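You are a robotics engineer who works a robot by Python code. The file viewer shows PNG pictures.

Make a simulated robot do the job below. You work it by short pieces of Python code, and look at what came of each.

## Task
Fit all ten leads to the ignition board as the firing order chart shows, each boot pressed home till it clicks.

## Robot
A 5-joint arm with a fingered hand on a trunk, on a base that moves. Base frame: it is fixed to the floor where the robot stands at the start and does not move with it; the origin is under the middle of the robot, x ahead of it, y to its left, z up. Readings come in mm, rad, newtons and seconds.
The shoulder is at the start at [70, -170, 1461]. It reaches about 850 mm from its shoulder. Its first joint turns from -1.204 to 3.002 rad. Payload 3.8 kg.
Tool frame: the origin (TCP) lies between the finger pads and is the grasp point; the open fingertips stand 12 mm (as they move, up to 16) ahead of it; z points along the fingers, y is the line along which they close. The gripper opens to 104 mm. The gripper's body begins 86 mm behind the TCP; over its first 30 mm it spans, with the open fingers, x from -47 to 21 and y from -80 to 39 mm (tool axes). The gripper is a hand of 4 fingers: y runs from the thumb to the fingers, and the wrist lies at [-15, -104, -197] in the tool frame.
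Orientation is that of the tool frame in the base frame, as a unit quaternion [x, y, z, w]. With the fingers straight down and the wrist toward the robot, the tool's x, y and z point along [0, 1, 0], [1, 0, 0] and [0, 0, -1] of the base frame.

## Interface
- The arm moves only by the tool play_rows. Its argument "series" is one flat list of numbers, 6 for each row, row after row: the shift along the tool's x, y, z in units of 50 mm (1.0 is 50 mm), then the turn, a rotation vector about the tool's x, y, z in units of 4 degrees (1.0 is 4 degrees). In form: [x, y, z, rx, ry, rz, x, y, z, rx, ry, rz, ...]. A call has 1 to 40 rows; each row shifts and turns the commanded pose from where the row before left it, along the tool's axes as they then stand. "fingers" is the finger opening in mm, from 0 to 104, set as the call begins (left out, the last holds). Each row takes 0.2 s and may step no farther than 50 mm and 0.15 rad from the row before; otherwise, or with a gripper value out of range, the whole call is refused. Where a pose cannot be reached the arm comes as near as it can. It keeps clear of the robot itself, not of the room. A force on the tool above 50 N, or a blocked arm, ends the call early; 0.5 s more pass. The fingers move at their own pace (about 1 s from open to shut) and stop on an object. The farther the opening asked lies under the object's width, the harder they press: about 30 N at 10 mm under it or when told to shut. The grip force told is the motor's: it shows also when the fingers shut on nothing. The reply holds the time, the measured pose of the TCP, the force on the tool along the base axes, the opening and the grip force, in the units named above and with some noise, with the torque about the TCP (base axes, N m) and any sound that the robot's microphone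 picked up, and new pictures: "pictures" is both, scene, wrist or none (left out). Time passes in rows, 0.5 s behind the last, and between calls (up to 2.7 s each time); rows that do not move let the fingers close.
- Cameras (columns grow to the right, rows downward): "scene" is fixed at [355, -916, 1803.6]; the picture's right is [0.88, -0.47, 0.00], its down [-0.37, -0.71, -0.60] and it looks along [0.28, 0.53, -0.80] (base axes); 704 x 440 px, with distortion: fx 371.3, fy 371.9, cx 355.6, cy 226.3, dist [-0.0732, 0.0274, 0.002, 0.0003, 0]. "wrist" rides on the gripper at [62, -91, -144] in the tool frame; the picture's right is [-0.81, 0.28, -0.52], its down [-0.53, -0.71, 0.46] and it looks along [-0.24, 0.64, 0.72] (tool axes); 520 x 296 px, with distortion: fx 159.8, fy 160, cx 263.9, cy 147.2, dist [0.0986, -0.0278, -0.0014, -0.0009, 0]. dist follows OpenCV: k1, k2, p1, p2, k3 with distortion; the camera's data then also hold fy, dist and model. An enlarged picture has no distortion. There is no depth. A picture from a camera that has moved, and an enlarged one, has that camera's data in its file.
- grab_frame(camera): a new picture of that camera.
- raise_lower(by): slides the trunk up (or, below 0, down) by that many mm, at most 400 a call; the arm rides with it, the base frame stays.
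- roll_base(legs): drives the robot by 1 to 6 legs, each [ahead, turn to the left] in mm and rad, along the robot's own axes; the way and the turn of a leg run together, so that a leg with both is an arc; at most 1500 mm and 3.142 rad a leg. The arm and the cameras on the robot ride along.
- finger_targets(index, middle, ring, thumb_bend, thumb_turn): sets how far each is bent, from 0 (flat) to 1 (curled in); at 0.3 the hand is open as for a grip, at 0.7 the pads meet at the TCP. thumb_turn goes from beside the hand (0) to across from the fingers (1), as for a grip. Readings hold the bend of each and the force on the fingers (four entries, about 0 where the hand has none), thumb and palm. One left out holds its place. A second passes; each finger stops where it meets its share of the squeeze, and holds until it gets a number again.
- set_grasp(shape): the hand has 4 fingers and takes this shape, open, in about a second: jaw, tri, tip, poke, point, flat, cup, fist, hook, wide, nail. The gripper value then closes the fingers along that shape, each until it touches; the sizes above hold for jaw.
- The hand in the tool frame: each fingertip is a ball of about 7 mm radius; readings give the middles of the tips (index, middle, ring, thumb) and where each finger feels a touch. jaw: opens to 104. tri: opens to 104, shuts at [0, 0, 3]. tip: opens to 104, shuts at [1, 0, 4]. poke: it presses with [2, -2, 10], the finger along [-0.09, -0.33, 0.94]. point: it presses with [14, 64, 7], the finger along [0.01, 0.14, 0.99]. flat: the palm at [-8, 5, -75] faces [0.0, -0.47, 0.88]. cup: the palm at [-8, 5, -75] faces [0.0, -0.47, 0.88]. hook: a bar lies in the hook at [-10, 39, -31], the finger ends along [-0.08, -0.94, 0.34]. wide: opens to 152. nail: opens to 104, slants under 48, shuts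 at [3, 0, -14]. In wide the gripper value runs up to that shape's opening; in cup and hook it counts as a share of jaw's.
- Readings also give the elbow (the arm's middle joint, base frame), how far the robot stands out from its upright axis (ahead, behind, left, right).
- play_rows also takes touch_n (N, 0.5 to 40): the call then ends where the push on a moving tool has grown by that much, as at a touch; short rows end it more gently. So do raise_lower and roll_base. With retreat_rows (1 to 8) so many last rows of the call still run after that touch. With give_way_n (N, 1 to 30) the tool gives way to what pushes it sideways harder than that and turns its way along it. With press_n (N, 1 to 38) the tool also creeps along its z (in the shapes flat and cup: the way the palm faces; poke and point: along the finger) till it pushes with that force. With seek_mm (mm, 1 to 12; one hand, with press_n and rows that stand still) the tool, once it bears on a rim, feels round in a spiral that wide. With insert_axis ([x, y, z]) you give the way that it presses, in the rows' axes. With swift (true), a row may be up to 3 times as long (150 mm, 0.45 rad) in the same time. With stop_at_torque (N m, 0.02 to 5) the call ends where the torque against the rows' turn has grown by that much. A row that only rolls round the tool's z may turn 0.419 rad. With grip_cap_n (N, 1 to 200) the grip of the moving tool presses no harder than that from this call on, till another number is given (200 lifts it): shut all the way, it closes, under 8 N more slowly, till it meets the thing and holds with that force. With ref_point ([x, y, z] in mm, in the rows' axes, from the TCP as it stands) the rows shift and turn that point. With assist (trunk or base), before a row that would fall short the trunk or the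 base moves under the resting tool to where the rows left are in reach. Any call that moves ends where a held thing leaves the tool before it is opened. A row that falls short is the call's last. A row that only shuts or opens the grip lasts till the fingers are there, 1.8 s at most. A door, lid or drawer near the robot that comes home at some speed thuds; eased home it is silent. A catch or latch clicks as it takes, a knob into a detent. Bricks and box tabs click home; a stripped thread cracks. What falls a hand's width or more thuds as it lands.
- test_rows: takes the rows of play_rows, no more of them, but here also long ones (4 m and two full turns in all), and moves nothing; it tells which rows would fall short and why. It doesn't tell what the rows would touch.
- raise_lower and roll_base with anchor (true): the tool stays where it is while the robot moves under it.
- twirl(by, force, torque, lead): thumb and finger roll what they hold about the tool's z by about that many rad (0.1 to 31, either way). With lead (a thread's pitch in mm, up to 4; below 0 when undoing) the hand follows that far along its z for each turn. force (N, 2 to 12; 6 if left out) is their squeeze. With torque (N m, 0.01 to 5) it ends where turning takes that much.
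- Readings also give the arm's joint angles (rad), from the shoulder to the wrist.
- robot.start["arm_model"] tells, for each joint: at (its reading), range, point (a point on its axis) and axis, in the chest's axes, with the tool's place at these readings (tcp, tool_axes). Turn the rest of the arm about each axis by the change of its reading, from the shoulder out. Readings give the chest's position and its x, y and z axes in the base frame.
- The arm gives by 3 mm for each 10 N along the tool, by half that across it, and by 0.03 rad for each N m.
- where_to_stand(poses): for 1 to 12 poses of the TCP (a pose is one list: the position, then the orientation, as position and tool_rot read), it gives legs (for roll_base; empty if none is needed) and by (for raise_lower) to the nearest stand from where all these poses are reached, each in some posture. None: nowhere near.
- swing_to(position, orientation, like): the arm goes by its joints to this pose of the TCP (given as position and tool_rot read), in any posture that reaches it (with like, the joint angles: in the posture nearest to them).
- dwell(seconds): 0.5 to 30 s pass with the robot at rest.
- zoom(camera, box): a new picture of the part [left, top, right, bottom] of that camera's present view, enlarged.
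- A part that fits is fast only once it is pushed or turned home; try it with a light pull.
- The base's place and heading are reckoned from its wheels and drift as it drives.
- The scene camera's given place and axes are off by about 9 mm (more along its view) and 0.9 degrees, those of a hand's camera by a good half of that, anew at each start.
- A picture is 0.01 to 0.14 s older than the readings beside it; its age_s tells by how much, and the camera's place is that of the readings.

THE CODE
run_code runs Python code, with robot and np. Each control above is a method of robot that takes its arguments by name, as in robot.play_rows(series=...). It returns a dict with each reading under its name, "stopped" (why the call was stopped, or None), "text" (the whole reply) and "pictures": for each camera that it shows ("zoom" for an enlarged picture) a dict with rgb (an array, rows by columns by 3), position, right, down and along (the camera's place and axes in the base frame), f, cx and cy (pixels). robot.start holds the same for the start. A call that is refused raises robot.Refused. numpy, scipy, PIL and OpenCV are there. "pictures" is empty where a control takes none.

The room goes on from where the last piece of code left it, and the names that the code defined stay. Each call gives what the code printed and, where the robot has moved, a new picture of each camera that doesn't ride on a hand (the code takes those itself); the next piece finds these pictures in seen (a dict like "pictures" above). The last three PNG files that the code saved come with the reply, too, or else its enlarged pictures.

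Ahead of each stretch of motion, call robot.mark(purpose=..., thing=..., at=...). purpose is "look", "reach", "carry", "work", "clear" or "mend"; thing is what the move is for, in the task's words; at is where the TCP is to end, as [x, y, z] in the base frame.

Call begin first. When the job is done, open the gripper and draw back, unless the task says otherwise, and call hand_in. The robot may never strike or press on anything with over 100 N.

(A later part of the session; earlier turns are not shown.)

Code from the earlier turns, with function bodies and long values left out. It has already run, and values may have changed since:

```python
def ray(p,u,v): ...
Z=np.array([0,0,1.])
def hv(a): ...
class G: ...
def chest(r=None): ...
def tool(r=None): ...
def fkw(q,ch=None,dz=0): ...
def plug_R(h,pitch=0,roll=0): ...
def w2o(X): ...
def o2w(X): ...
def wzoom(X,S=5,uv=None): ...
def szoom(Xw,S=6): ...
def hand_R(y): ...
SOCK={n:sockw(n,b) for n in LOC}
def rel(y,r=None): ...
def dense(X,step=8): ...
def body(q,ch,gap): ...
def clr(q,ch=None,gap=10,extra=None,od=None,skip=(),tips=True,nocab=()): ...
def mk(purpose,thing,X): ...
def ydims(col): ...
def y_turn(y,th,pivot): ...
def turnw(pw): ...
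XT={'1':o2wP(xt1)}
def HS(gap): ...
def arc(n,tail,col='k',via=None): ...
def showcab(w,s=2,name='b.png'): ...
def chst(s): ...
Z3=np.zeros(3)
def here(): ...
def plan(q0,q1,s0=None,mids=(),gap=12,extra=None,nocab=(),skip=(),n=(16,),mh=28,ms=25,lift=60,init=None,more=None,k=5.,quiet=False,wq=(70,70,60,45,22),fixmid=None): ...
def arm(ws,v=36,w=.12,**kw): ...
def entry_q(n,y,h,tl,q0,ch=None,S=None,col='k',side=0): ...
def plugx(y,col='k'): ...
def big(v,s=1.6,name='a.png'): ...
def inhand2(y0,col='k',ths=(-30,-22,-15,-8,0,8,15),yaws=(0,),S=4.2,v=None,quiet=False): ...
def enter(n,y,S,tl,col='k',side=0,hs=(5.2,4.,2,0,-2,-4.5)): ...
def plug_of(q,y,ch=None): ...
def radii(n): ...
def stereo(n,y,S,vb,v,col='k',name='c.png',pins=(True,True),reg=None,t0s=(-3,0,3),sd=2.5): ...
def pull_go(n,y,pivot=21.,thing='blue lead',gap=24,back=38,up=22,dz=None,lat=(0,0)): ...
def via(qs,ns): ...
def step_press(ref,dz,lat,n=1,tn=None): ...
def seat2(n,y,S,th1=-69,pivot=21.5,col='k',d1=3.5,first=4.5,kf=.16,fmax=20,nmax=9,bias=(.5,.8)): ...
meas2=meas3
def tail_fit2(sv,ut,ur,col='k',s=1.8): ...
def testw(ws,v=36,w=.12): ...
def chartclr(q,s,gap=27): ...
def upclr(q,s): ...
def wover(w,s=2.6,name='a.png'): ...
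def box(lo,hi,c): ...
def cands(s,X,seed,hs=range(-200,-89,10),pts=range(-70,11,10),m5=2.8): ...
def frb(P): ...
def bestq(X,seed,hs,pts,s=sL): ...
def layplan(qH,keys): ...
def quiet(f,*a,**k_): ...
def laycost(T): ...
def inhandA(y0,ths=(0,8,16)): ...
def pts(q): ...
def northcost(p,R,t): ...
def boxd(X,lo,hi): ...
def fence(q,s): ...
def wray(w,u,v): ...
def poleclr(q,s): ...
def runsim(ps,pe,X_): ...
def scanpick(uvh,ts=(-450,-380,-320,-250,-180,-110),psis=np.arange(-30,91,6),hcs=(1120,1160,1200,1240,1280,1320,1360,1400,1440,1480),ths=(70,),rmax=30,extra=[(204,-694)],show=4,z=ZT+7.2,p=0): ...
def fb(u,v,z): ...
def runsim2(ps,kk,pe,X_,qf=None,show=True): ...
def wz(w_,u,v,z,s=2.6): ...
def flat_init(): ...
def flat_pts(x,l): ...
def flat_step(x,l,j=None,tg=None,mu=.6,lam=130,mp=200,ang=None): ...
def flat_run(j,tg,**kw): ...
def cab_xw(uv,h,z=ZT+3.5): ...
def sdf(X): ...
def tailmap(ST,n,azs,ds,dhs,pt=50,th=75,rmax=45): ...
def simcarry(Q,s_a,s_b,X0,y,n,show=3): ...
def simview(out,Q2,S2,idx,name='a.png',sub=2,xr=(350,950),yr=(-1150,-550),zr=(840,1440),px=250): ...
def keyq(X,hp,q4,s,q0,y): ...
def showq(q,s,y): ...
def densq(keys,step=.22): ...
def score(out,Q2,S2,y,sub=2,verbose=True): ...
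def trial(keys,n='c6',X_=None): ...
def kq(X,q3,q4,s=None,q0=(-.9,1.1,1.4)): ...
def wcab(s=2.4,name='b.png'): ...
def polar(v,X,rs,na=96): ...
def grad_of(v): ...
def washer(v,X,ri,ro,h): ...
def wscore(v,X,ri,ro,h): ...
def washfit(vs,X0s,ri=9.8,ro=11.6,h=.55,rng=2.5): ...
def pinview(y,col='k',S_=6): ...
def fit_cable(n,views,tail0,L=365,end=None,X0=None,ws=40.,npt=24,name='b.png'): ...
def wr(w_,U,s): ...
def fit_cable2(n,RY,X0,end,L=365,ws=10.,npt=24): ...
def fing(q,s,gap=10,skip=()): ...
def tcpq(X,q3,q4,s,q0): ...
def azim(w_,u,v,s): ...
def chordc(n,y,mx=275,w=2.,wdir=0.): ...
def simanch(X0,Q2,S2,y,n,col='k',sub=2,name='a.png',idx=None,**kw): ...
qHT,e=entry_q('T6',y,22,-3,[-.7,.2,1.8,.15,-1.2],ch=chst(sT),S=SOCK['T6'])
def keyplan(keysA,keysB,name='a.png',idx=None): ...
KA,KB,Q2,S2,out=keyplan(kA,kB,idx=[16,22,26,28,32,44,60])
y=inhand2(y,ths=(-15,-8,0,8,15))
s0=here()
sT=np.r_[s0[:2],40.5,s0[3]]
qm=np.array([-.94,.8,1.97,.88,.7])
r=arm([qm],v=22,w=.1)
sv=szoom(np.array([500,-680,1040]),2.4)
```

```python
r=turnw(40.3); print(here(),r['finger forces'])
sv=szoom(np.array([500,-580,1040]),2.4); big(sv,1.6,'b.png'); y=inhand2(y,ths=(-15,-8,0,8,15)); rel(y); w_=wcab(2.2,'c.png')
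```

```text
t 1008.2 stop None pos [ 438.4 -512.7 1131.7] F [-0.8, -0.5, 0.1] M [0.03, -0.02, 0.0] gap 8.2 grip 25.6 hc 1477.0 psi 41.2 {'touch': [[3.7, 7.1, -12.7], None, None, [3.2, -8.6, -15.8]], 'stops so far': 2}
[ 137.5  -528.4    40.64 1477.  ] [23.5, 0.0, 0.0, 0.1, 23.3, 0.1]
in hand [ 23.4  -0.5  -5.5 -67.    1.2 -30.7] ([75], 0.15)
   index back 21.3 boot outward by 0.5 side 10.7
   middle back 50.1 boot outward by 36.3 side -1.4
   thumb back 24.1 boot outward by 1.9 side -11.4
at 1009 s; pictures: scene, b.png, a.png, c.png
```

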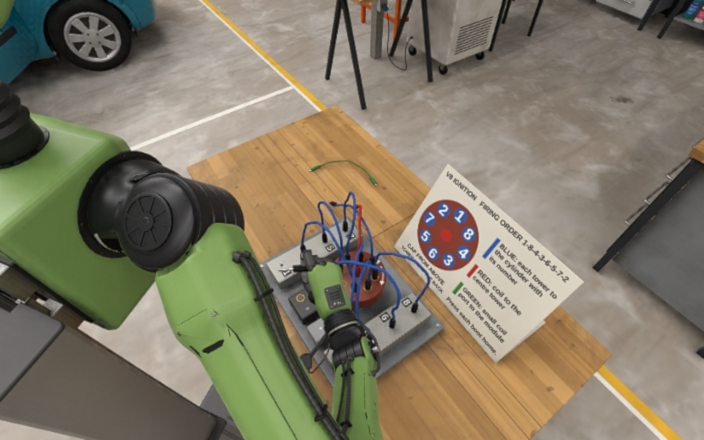

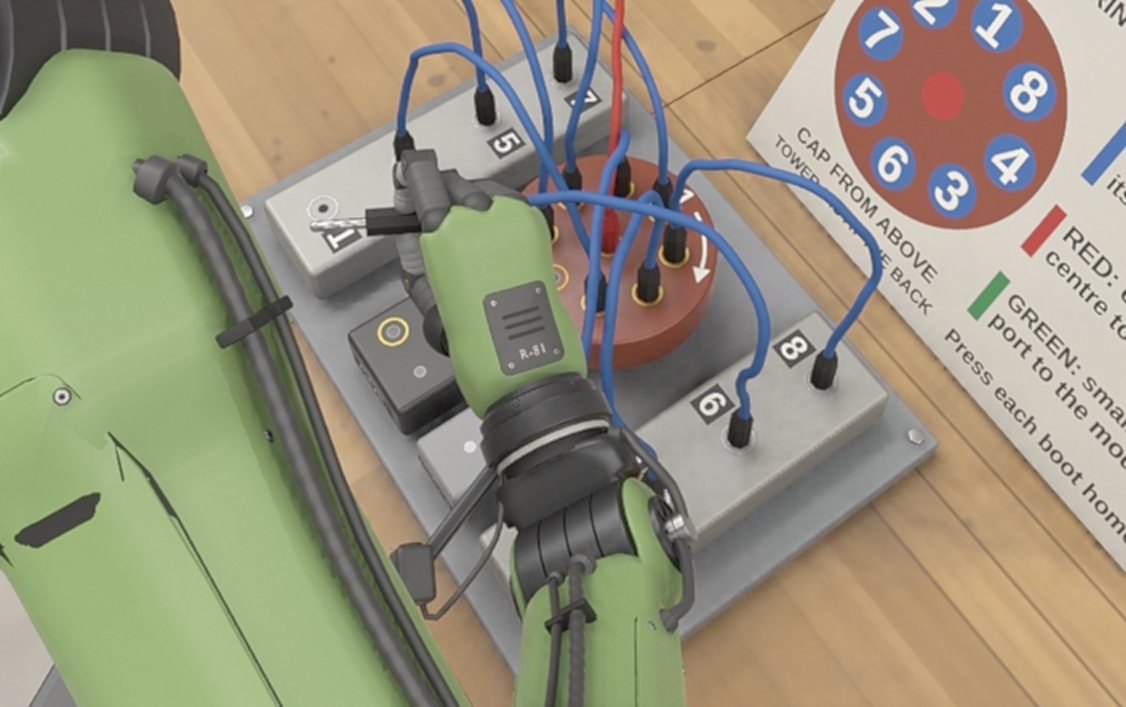

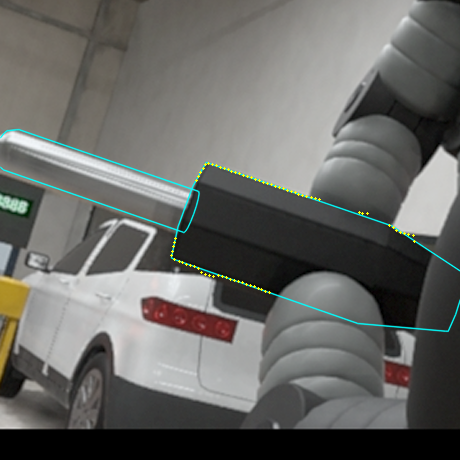

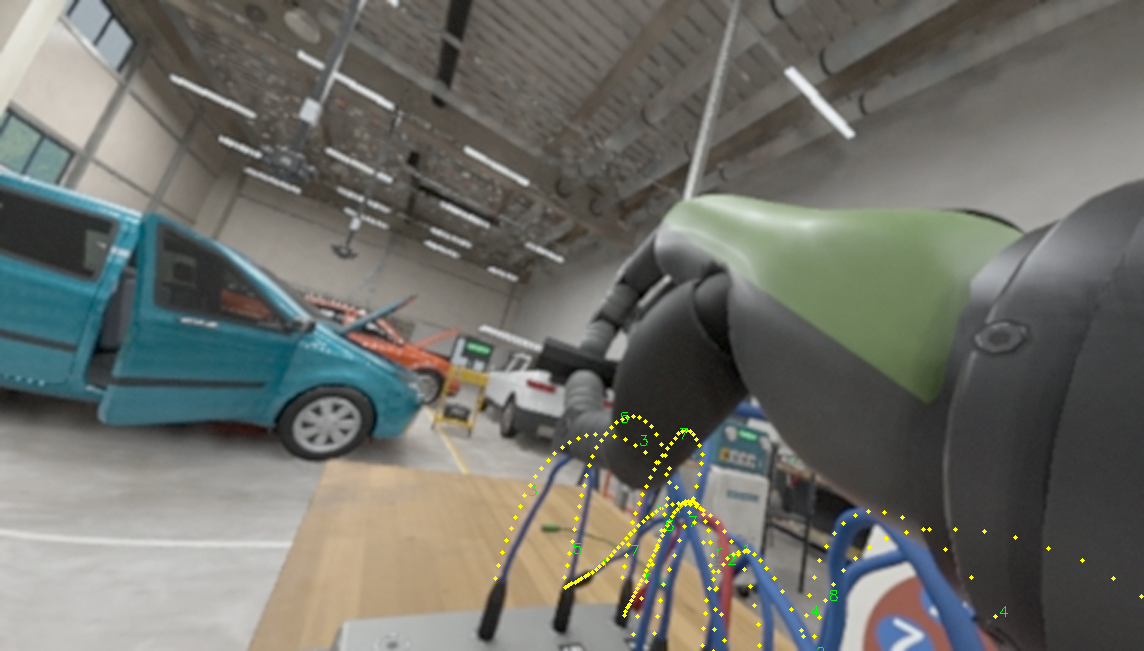

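```python
y[5]=0.; sT=here(); qHT,e=entry_q('T6',y,22,1,[-.7,.2,1.8,.15,-1.2],ch=chst(sT),S=SOCK['T6']); qpre,e2=entry_q('T6',y,34,1,qHT,ch=chst(sT),S=SOCK['T6']-28*hv(e)); print(qHT.round(2),e,clr(qHT,chst(sT),8,od=Z3,extra=plugx(y)),qpre.round(2),clr(qpre,chst(sT),8,od=Z3,extra=plugx(y)))
(Qb,)=plan(G.q,qpre,sT,gap=8,extra=plugx(y),n=(14,),lift=0,mh=35,ms=35,init=via([G.q,np.array([-.95,.38,2.08,.45,-.4]),qpre],[8,6]))
for q in Qb[::2]: print(showq(q,sT,y),clr(q,chst(sT),8,od=Z3,extra=plugx(y))[1])
Q2=np.vstack([G.q,Qb,qHT]); S2=np.repeat(sT[None],len(Q2),0); o_=simanch(np.vstack([out[52],[SOCK['c6']-[0,0,27]]]),Q2,S2,y,'c6',xr=(250,750),yr=(-850,-350),zr=(850,1350),px=215); testw(Qb,v=30,w=.13)
```

```text
[-0.73  0.22  2.03 -0.04 -1.17] 7.655801793619079 ((15.9, 'plug', 'cap'), (2.1, 'th1', '3')) [-0.8   0.15  2.1  -0.03 -1.24] ((27.9, 'plug', 'cap'), (29.8, 'th1', '3'))
cost 696 hard 35 plug @13 soft 34 ring3 @13 top 1133 len 134
([-0.94, 0.76, 1.98, 0.83, 0.55], [425.0, -504.0, 1128.0, 152.0, 3.0], 'e 133 hp 28', (123.4, 'flange', 'boot c2')) (42.1, 'palm3', '4')
([-0.94, 0.66, 2.0, 0.73, 0.27], [435.0, -496.0, 1105.0, 143.0, 16.0], 'e 24 hp 31', (117.0, 'flange', 'boot c2')) (46.8, 'palm3', '4')
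([-0.94, 0.56, 2.02, 0.62, -0.01], [448.0, -491.0, 1084.0, 135.0, 29.0], 'e 14 hp 32', (106.2, 'th1', 'boot T3')) (53.5, 'palm3', '4')
([-0.93, 0.46, 2.04, 0.5, -0.28], [462.0, -488.0, 1064.0, 127.0, 42.0], 'e 7 hp 31', (90.0, 'th1', 'boot T3')) (48.3, 'th2', '2')
([-0.91, 0.36, 2.07, 0.36, -0.55], [475.0, -488.0, 1045.0, 119.0, 55.0], 'e 2 hp 30', (75.7, 'th1', 'boot T3')) (44.3, 'th2', '2')
([-0.87, 0.27, 2.08, 0.21, -0.82], [489.0, -490.0, 1028.0, 113.0, 69.0], 'e 1 hp 27', (63.0, 'th1', 'boot T3')) (39.3, 'ring3', '3')
([-0.83, 0.19, 2.09, 0.05, -1.1], [501.0, -491.0, 1013.0, 103.0, 83.0], 'e 4 hp 24', (51.1, 'th1', 'boot T3')) (34.0, 'ring3', '3')
  hand 9 ring2 @0.0 chord 250 jump 16 @15.0 minR 132
16 every row is in reach
fingertips at the last pose, as now bent (base frame): [[500.0, -487.0, 1027.0], [466.0, -504.0, 1056.0], [465.0, -505.0, 1074.0], [501.0, -510.0, 1029.0]]
at 1009 s; pictures: scene, a.png
```

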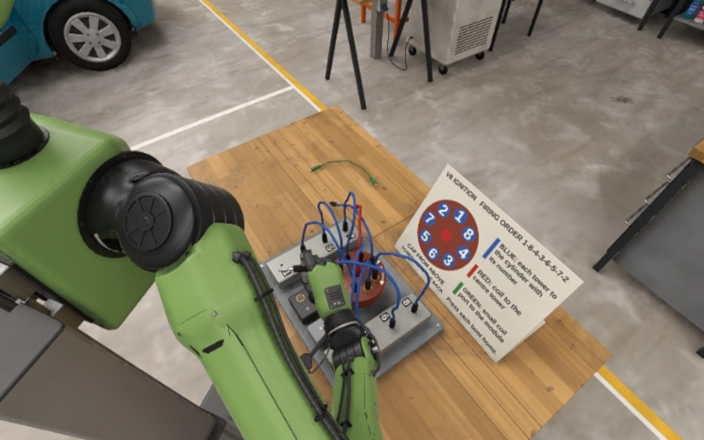

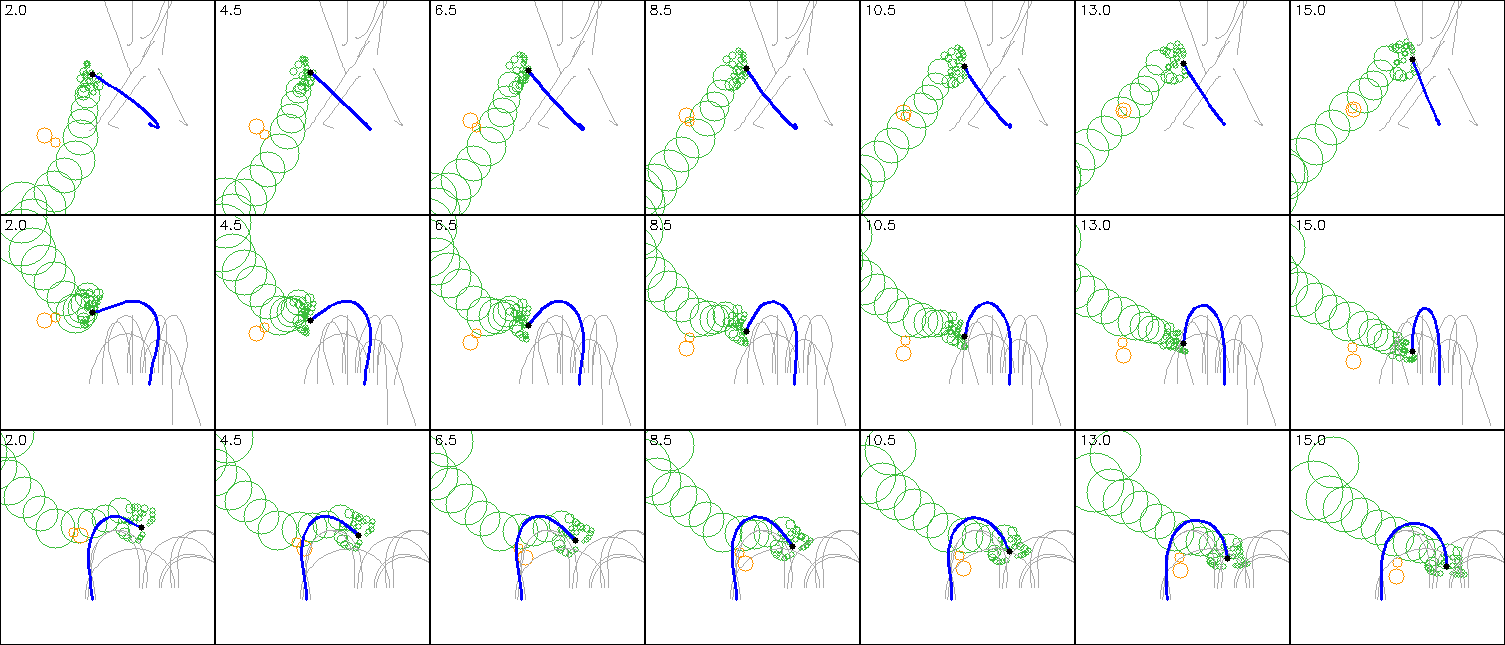

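```python
r=arm(list(Qb),v=28,w=.12,still=1); y=inhand2(y,ths=(-15,-8,0,8,15)); rel(y)
y,S=meas2('T6',y,['T6','T3','T5','coil']); big(G.vb,2.2,'b.png'); sv=szoom(SOCK['T6']+[0,0,50],4); big(sv,1.4,'c.png')
```

```text
t 1012.9 stop None pos [ 514.2 -496.3 1026.9] F [0.0, 0.0, 0.5] M [0.01, -0.03, 0.04] gap 8.2 grip 26.3 hc 1478.2 psi 41.2 {'touch': [[4.3, 6.5, -12.8], None, None, [3.3, -9.3, -13.8]], 'stops so far': 2}
in hand [ 23.4  -0.6  -5.2 -67.1   0.9  14.3] ([90], 0.13)
   index back 21.4 boot outward by 0.8 side 10.7
   middle back 50.1 boot outward by 36.7 side -1.5
   thumb back 24.1 boot outward by 2.3 side -11.4
board [ 2.2 -3.3  0.2  5.6 11.4 -4.5] [('T6', np.float64(0.3), np.float64(-0.4), 0.7), ('T3', np.float64(0.29), np.float64(-0.8), 0.3), ('T5', np.float64(0.32), np.float64(-0.9), 0.4), ('coil', np.float64(0.49), np.float64(-0.2), 0.1)]
y [ 23.4  -0.6  -5.2 -67.1   1.   13.8] [89] 0.17 ball-S [-29.9  -1.3  34.3] dir [ 0.02 -0.   -1.  ] Sz -0.4
at 1013 s; pictures: scene, a.png, b.png, c.png
```

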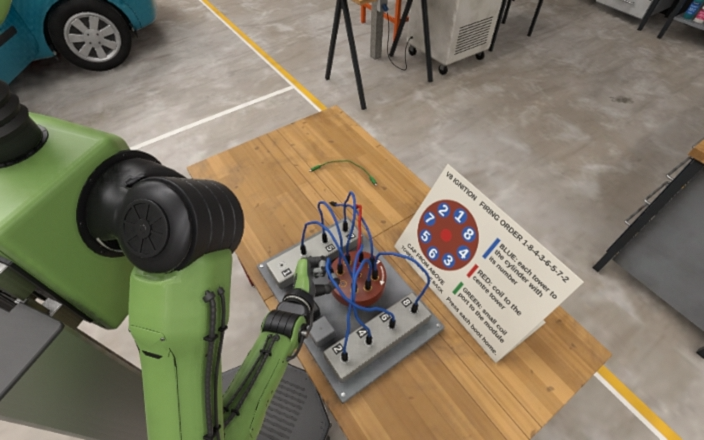

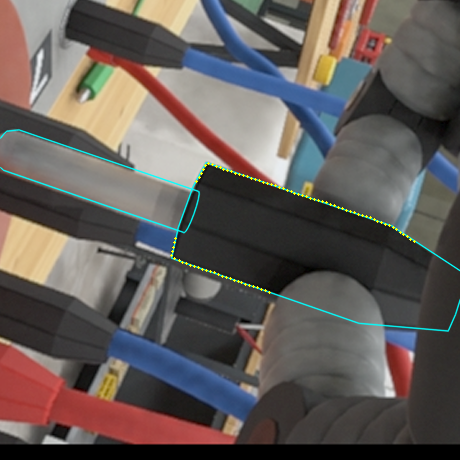

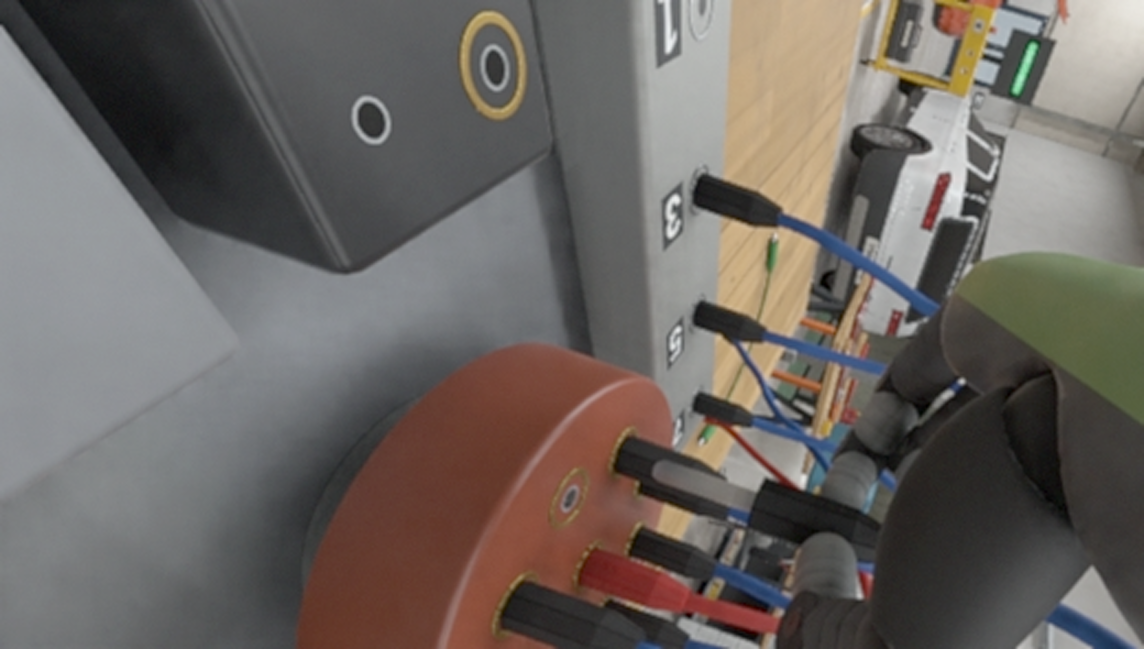

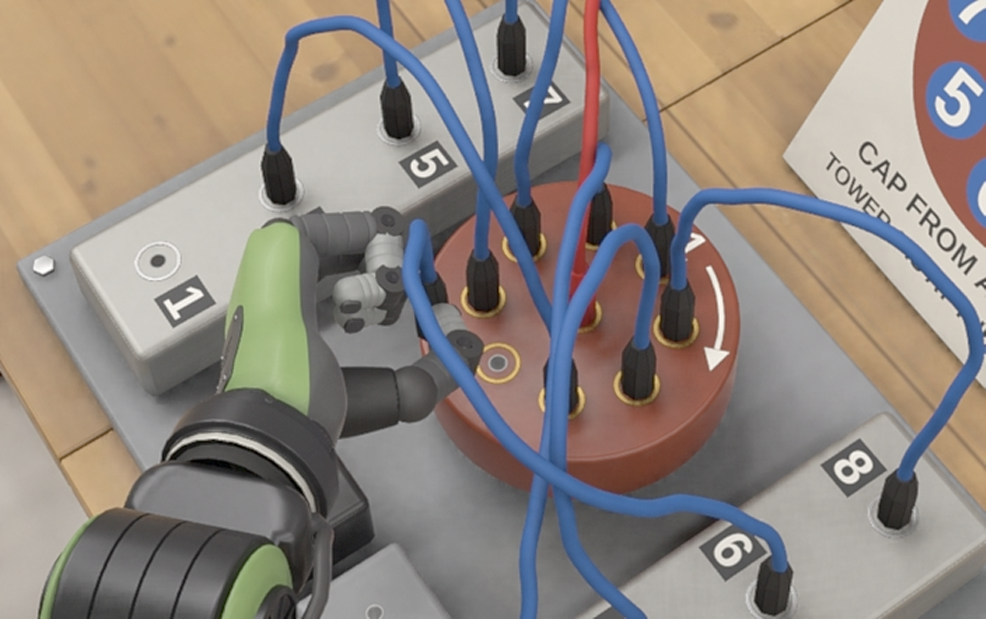

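```python
nm,C,r_=HS(8.2); print([(n_,c.round(1).tolist(),float(a)) for n_,c,a in zip(nm,C,r_) if n_[:2] in('id','th')]); print(G.last['fingertips'])
for z in (5,15,25,30,35,40,45): print(z,sdf(np.array([SOCK['T5']+[12,0,z]]))['boot T5'].round(1),end='; ')
print(ydims('k'))
y[5]=0; sT=here(); print(sT.round(1))
for h,tl,yv in ((22,1,y),(7,1,y),(-5,1,y),(-15,0,y),(-27,0,y),(-27,0,y_turn(y,-60,23)),(-27,0,y_turn(y,-75,23))):
    q,e=entry_q('T6',yv,h,tl,G.q,S=S); nm,X,r_,p,R=body(q,chest(),8.2); X=np.array([o2w(x) for x in X]); D=sdf(X); print(h,round(e,1),[(k_,nm[int((D[k_]-r_).argmin())],round(float((D[k_]-r_).min()),1)) for k_ in ('boot T5','boot T3','boot C','cap')],clr(q,gap=8.2)[1])
v5=szoom(o2w(tool()[0])+[0,0,0],6); big(v5,2,'a.png')
```

```text
[('idx0', [2.0, 10.6, -13.5], 6.8), ('idx0', [2.5, 18.4, -13.2], 7.3), ('idx1', [3.0, 26.1, -13.0], 7.8), ('idx1', [4.5, 34.6, -18.0], 8.3), ('idx2', [6.0, 43.1, -23.0], 8.8), ('idx2', [8.5, 38.0, -40.5], 10.15), ('idx3', [11.0, 33.0, -58.0], 11.5), ('th0', [2.0, -13.4, -14.5], 7.6), ('th0', [1.5, -22.5, -14.8], 8.149999999999999), ('th1', [1.0, -31.6, -15.0], 8.7), ('th1', [0.0, -35.3, -29.0], 10.1), ('th2', [-1.0, -39.0, -43.0], 11.5), ('th2', [-2.0, -33.5, -52.5], 14.25), ('th3', [-3.0, -28.0, -62.0], 17.0)]
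[[3.8, 9.8, -14.4], [-8.5, -2.9, -58.5], [-25.5, -4.9, -65.2], [2.2, -12.4, -16.6]]
5 [4.2]; 15 [4.2]; 25 [4.2]; 30 [4.2]; 35 [6.5]; 40 [7.5]; 45 [7.5]; [ 7.2  28.   12.2   4.5  30.    3.15]
[ 135.6 -526.4   41.  1478.2]
22 8.8 [('boot T5', 'idx1', 16.2), ('boot T3', 'th1', 18.5), ('boot C', 'th0', 42.1), ('cap', 'idx2', 58.8)] (1.6, 'th1', '3')
7 7.8 [('boot T5', 'idx1', 3.9), ('boot T3', 'th1', 5.8), ('boot C', 'idx0', 37.0), ('cap', 'idx2', 43.8)] (2.6, 'idx1', '5')
-5 7.2 [('boot T5', 'idx1', 1.4), ('boot T3', 'th1', 1.8), ('boot C', 'idx0', 35.2), ('cap', 'idx2', 31.8)] (2.7, 'idx1', '5')
-15 6.5 [('boot T5', 'idx1', -2.2), ('boot T3', 'th1', 0.6), ('boot C', 'idx0', 32.0), ('cap', 'idx2', 21.9)] (3.0, 'th1', '3')
-27 6.0 [('boot T5', 'idx1', -3.2), ('boot T3', 'th1', -1.8), ('boot C', 'idx0', 31.7), ('cap', 'idx2', 9.9)] (8.3, 'th1', '3')
-27 3.4 [('boot T5', 'idx1', -4.0), ('boot T3', 'th1', -0.7), ('boot C', 'idx0', 31.2), ('cap', 'idx1', 10.0)] (3.7, 'ring3', '5')
-27 7.8 [('boot T5', 'idx1', -2.6), ('boot T3', 'th1', -2.5), ('boot C', 'idx0', 32.0), ('cap', 'idx2', 8.6)] (7.9, 'th1', '3')
at 1013 s; pictures: a.png
```

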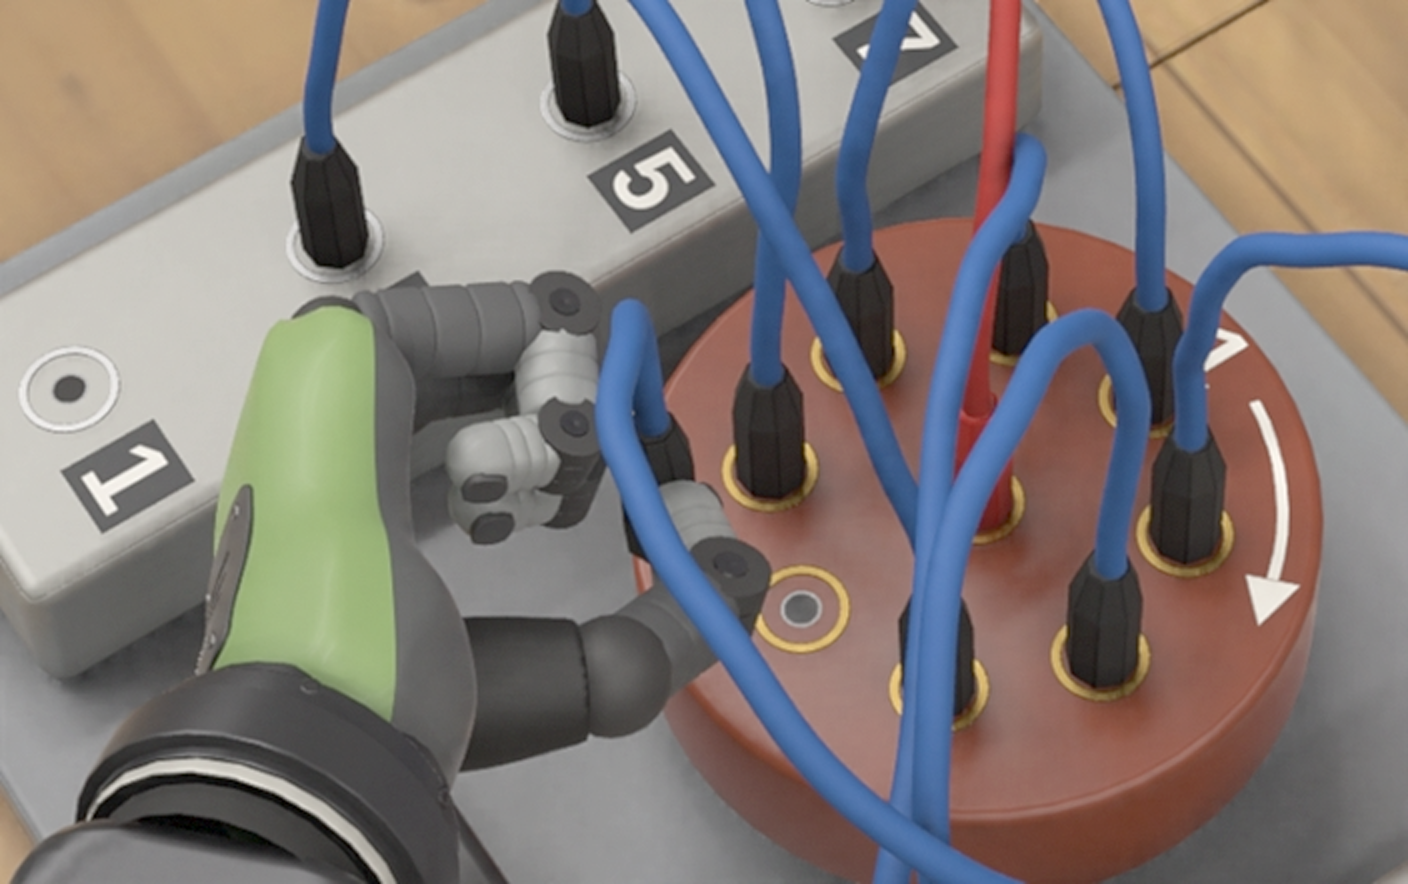

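```python
TL=1.; q1_,_=entry_q('T6',y,24,TL,G.q,S=S-12*hv(7)); q2_,_=entry_q('T6',y,15,TL,q1_,S=S-2*hv(7)); q3_,e=entry_q('T6',y,8,TL,q2_,S=S)
r=arm([q1_,q2_,q3_],v=12,w=.07,still=1); print(r['finger forces'])
y,S=meas2('T6',y,['T6','T3','T5','coil']); big(G.v,2.4,'b.png'); yS,SS=stereo('T6',y,S,G.vb,G.v)
```

```text
t 1014.1 stop None pos [ 545.9 -493.3  999.6] F [-0.5, -0.3, -0.3] M [0.01, -0.03, 0.03] gap 8.2 grip 26.3 hc 1478.2 psi 41.2 {'touch': [[3.8, 6.5, -13.3], None, None, [2.7, -8.6, -13.7]], 'stops so far': 2}
[23.4, 0.0, 0.1, 0.1, 23.1, 0.1]
board [ 0.6  0.5  2.5 -0.1  1.2 -8.9] [('T6', np.float64(0.41), np.float64(-1.8), 0.3), ('T3', np.float64(0.27), np.float64(0.1), 0.1), ('T5', np.float64(0.29), np.float64(-0.4), 0.2)]
y [ 23.6  -0.6  -5.7 -67.4   1.    8. ] [91] 0.12 ball-S [0.4 0.6 6.9] dir [ 0.01  0.   -1.  ] Sz 0.7
stereo y [ 23.8  -1.1  -5.8 -69.   -0.2  14.8] t -0.2 [-0.1  0.2  0.1] [132, 83] 145 ball-S [-0.2 -0.4  6.7] dir [-0.01 -0.02 -1.  ]
at 1014 s; pictures: scene, a.png, b.png, c.png
```

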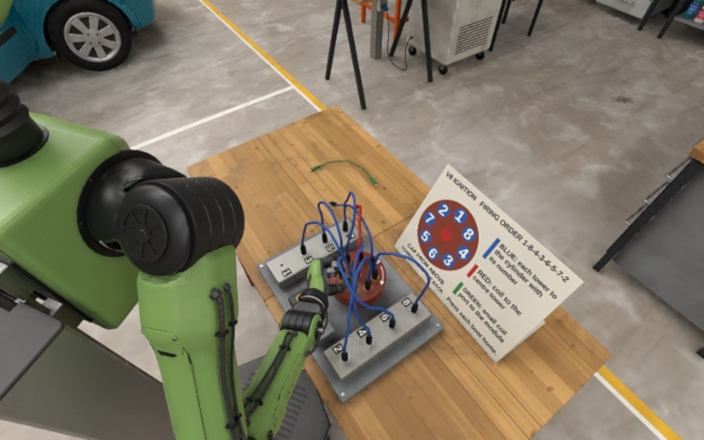

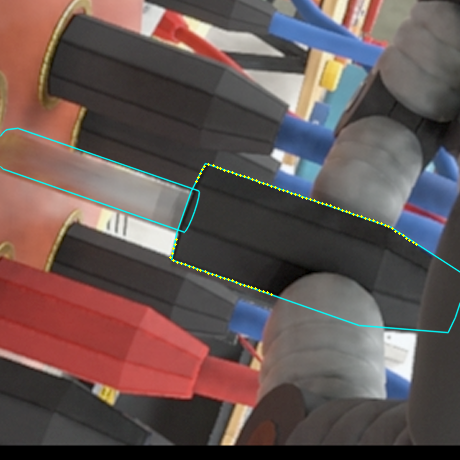

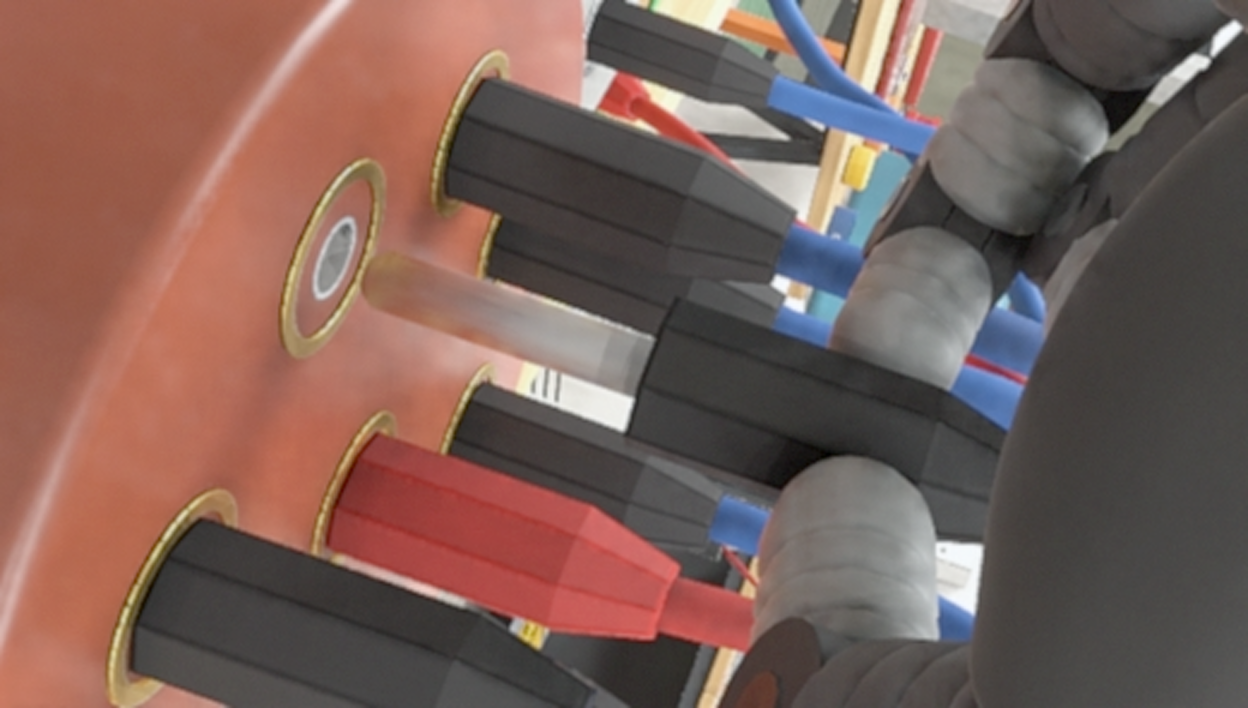

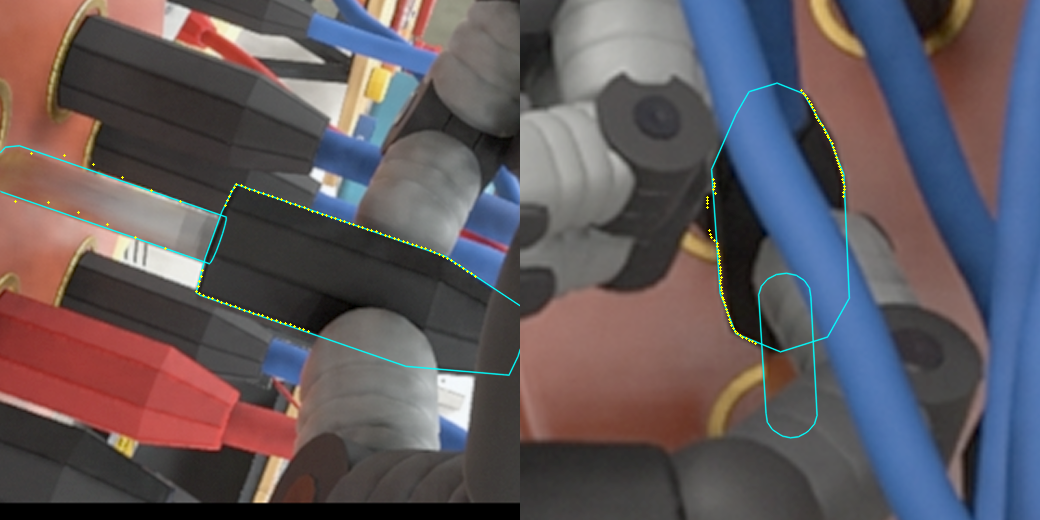

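```python
y=(y+yS)/2; S=(S+SS)/2; mk('work','boot of blue lead 6 into tower 6',o2w(tool()[0])-[0,0,35]); r=enter('T6',y,S,0.); print(r['finger forces'])
```

```text
t 1015.6 stop None pos [ 545.1 -494.9  989.5] F [0.0, 0.5, -0.2] M [0.05, -0.01, 0.01] gap 8.2 grip 25.6 hc 1478.2 psi 41.2 {'touch': [[4.3, 6.6, -12.8], None, None, [3.4, -9.4, -13.9]], 'stops so far': 2}
ball-S [-0.   0.  -4.5]
[23.4, 0.0, 0.0, 0.0, 23.1, 0.0]
at 1016 s; pictures: scene, b.png
```

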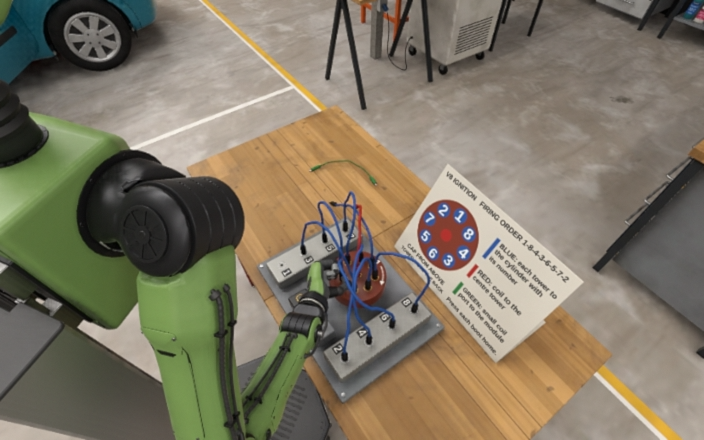

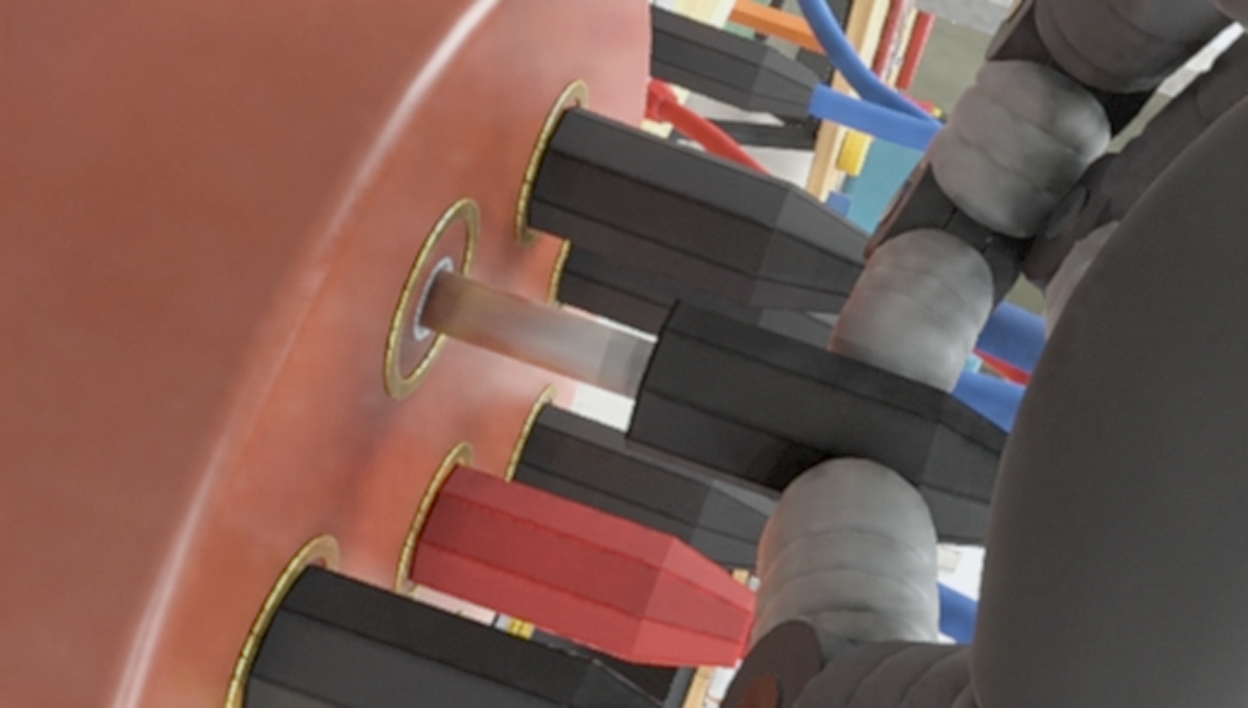

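```python
y2,r=seat2('T6',y,S,th1=-70,pivot=23.)
```

```text
left 14.3 [0.12 0.37 3.36] [0.04, 0.06, 0.02] None 
left 8.3 [-0.11  2.04  6.5 ] [0.08, 0.1, 0.0] None 
left 2.7 [ 0.23  1.76 13.29] [0.06, 0.19, 0.0] None 
left -0.1 [-0.21  2.76 10.95] [0.08, 0.16, 0.0] None 
left -3.8 [ 0.58  2.21 10.95] [0.04, 0.15, -0.01] None 
left -7.6 [ 0.63  2.02 14.47] [0.02, 0.21, 0.01] snap 
lat [ 0.8 -1.3] [26.0, 0.1, 0.0, 0.0, 23.4, 0.0]
at 1022 s; pictures: scene, b.png
```

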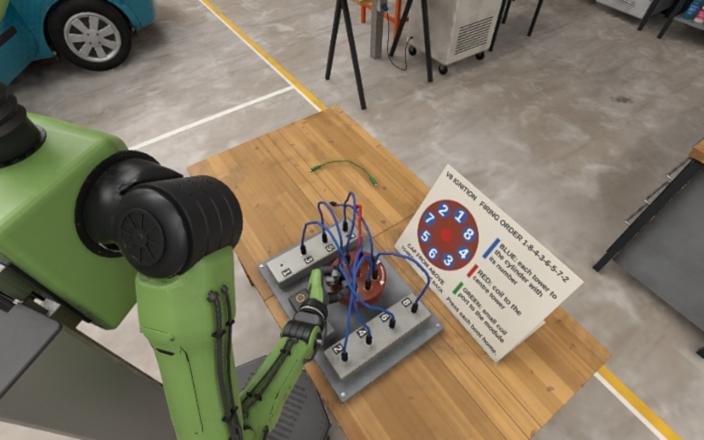

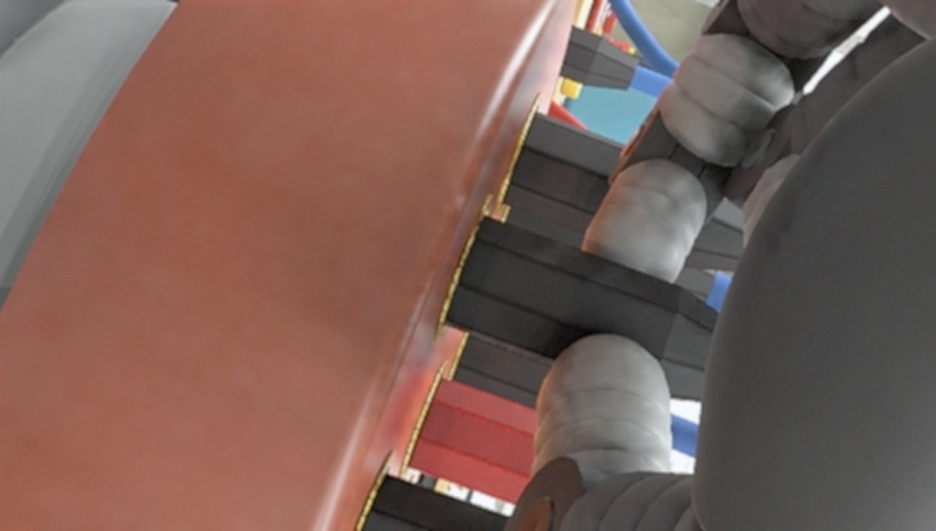

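```python
ref=y2[:3]-23*hand_R(y2)[:,0]; r=step_press(ref,1.6,(0,0)); F=r['mean force'][2]
ok=pull_go('T6',y2,pivot=23.,dz=(-3.2,-6,-8.0) if F<20 else (-3.5,-6.5,-8.8),lat=(-.5,2.2),gap=17,back=40,up=16); print(ok,G.done)
p,R=tool(); v=wzoom(w2o(SOCK['T6'])+[0,0,15],3.5); big(v,2,'a.png'); sv=szoom(SOCK['T6']+[0,0,50],3); big(sv,1.6,'b.png')
```

```text
t 1023.3 stop None pos [ 545.3 -494.1  964. ] F [-0.5, 1.4, 16.7] M [0.05, 0.21, 0.0] gap 8.7 grip 25.9 hc 1477.0 psi 41.2 {'mean force': [-0.13, 1.46, 16.56], 'touch': [[3.1, 6.9, -13.4], None, None, [1.0, -8.6, -15.5]], 'stops so far': 2}
t 1024.4 stop None pos [ 544.8 -494.7  964.5] F [1.7, -0.2, 1.4] M [-0.02, -0.02, 0.01] gap 8.9 grip 25.7 hc 1477.0 psi 41.2 {'mean force': [1.93, 0.67, 2.4], 'touch': [[3.4, 7.4, -12.4], None, None, [3.1, -8.4, -14.4]], 'stops so far': 2}
t 1025.1 stop None pos [ 546.2 -494.   965.2] F [0.6, 1.8, -3.1] M [-0.05, -0.06, -0.02] gap 8.7 grip 26.4 hc 1477.0 psi 41.2 {'mean force': [-0.18, 1.67, -2.83], 'touch': [[3.8, 7.1, -12.0], None, None, [4.4, -8.9, -13.9]], 'stops so far': 2}
((8.7, 'idx0', 'boot T6', 0), (19.3, 'idx1', '5', 0))
t 1027.9 stop None pos [ 505.3 -499.6  987.1] F [0.6, -0.3, 0.4] M [0.0, 0.02, -0.01] gap 17.2 grip 0.2 hc 1477.1 psi 41.2 {'stops so far': 2}
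True ['T1', 'c8', 'T8', 'T4', 'c4', 'T2', 'c2', 'C', 'T7', 'c7', 'T5', 'c5', 'c3', 'T3', 'c6', 'T6']
at 1028 s; pictures: scene, a.png, b.png
```

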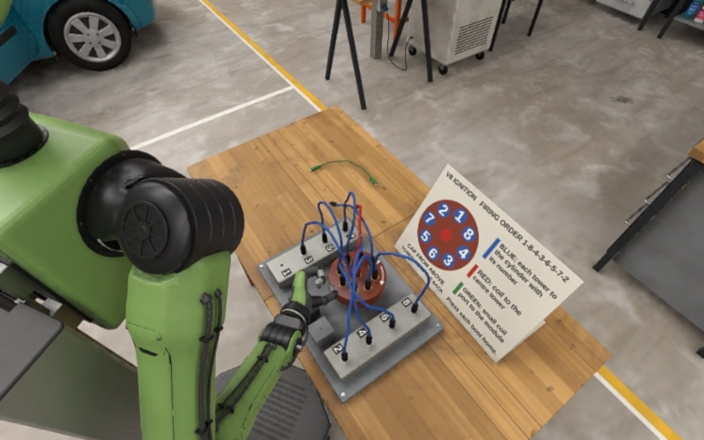

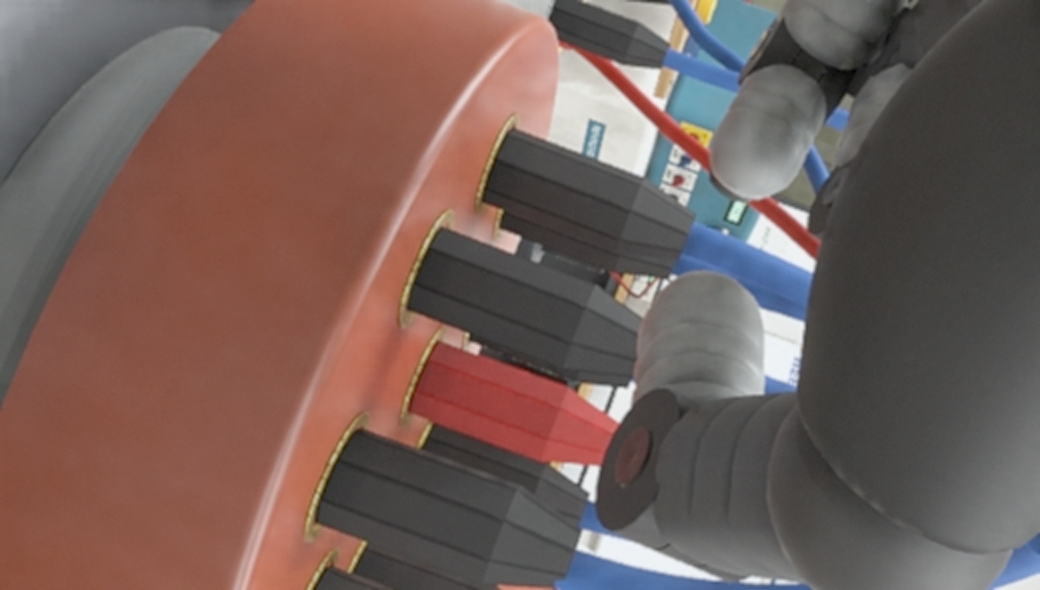

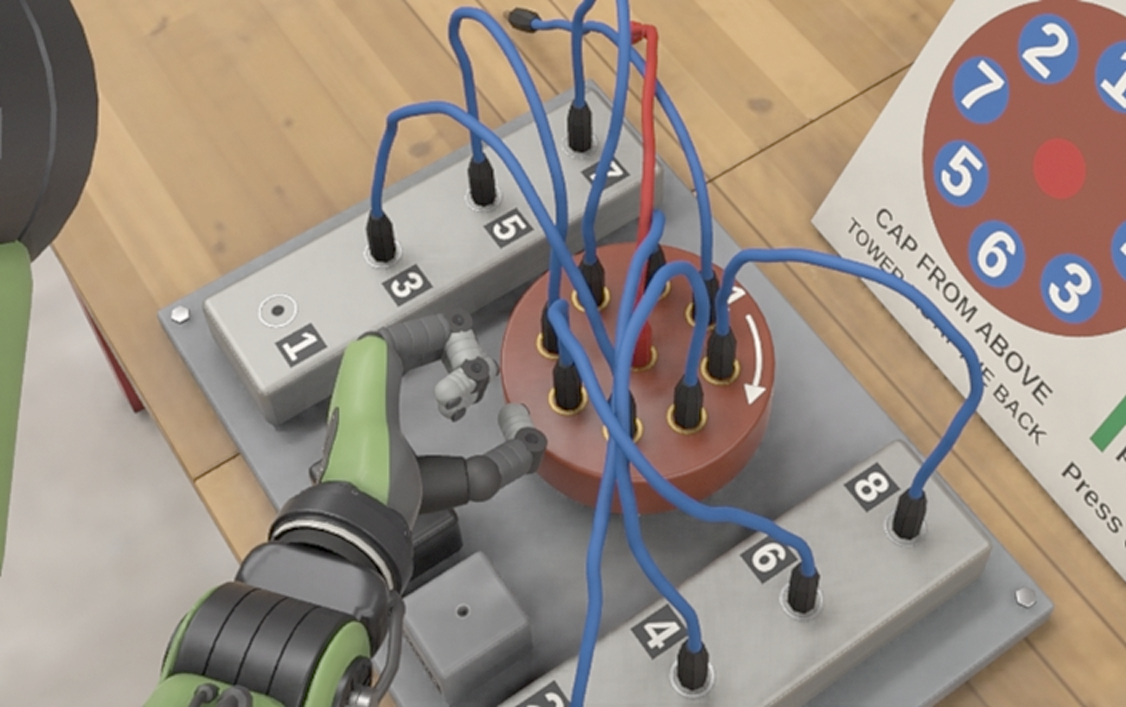

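```python
def refit(k_,n,m,pts,s=1.6,v=None,extra=()):
    RY=[ray(v or sv,u/s,w/s) for u,w in pts]+list(extra); X0_=G.cab.get(k_,arc(n,m))
    if np.linalg.norm(X0_[0]-SOCK[n])>np.linalg.norm(X0_[-1]-SOCK[n]): X0_=X0_[::-1]
    X=fit_cable2(n,RY,X0_,(SOCK[m]+[0,0,40],-Z)); G.cab[k_]=dense(X,8); print(k_,'top',X[X[:,2].argmax()].round())
refit('6','c6','T6',[(800,548),(770,530),(730,513),(690,508),(650,478),(615,425),(590,375),(572,335),(557,305)])
refit('4','c4','T4',[(693,620),(660,582),(632,540),(627,480),(622,400),(628,330),(650,285),(675,268),(697,290),(693,350)])
refit('3','c3','T3',[(380,180),(392,120),(430,107),(470,122),(510,165),(545,225),(580,290),(605,345)])
showcab(sv,2,'a.png'); svB=szoom(np.array([700,-170,900]),4); big(svB,1.8,'b.png'); print({k_:v_.round() for k_,v_ in XT.items()}, SOCK['T1'],SOCK['T2'],SOCK['T7'])
```

```text
cost 41.2
6 top [ 515. -556. 1105.]
cost 46.8
4 top [ 540. -551. 1106.]
cost 27.4
3 top [ 529. -420. 1105.]
{'1': array([ 649., -182.,  881.,   90.,   40.,    1.]), '8': array([ 743., -329.,  878.,   76.,   32.,    8.]), '4': array([ 750., -339.,  879.,   -1.,   36.,   -6.]), '2': array([ 618., -198.,  882.,  138.,   46.,    0.]), 'r': array([ 709., -228.,  884.,   66.,   50.,    4.]), '7': array([ 614., -217.,  884.,  150.,   49.,   -9.]), '5': array([ 445., -208.,  884.,  150.,   48.,    3.]), '3': array([540., -47., 882., 104.,  44.,  12.]), '6': array([ 503., -787.,  876.,  -36.,   28.,  -11.])} [ 626.32 -475.54  945.08] [ 608.83 -444.98  945.08] [ 574.85 -435.75  945.08]
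at 1028 s; pictures: a.png, b.png
```

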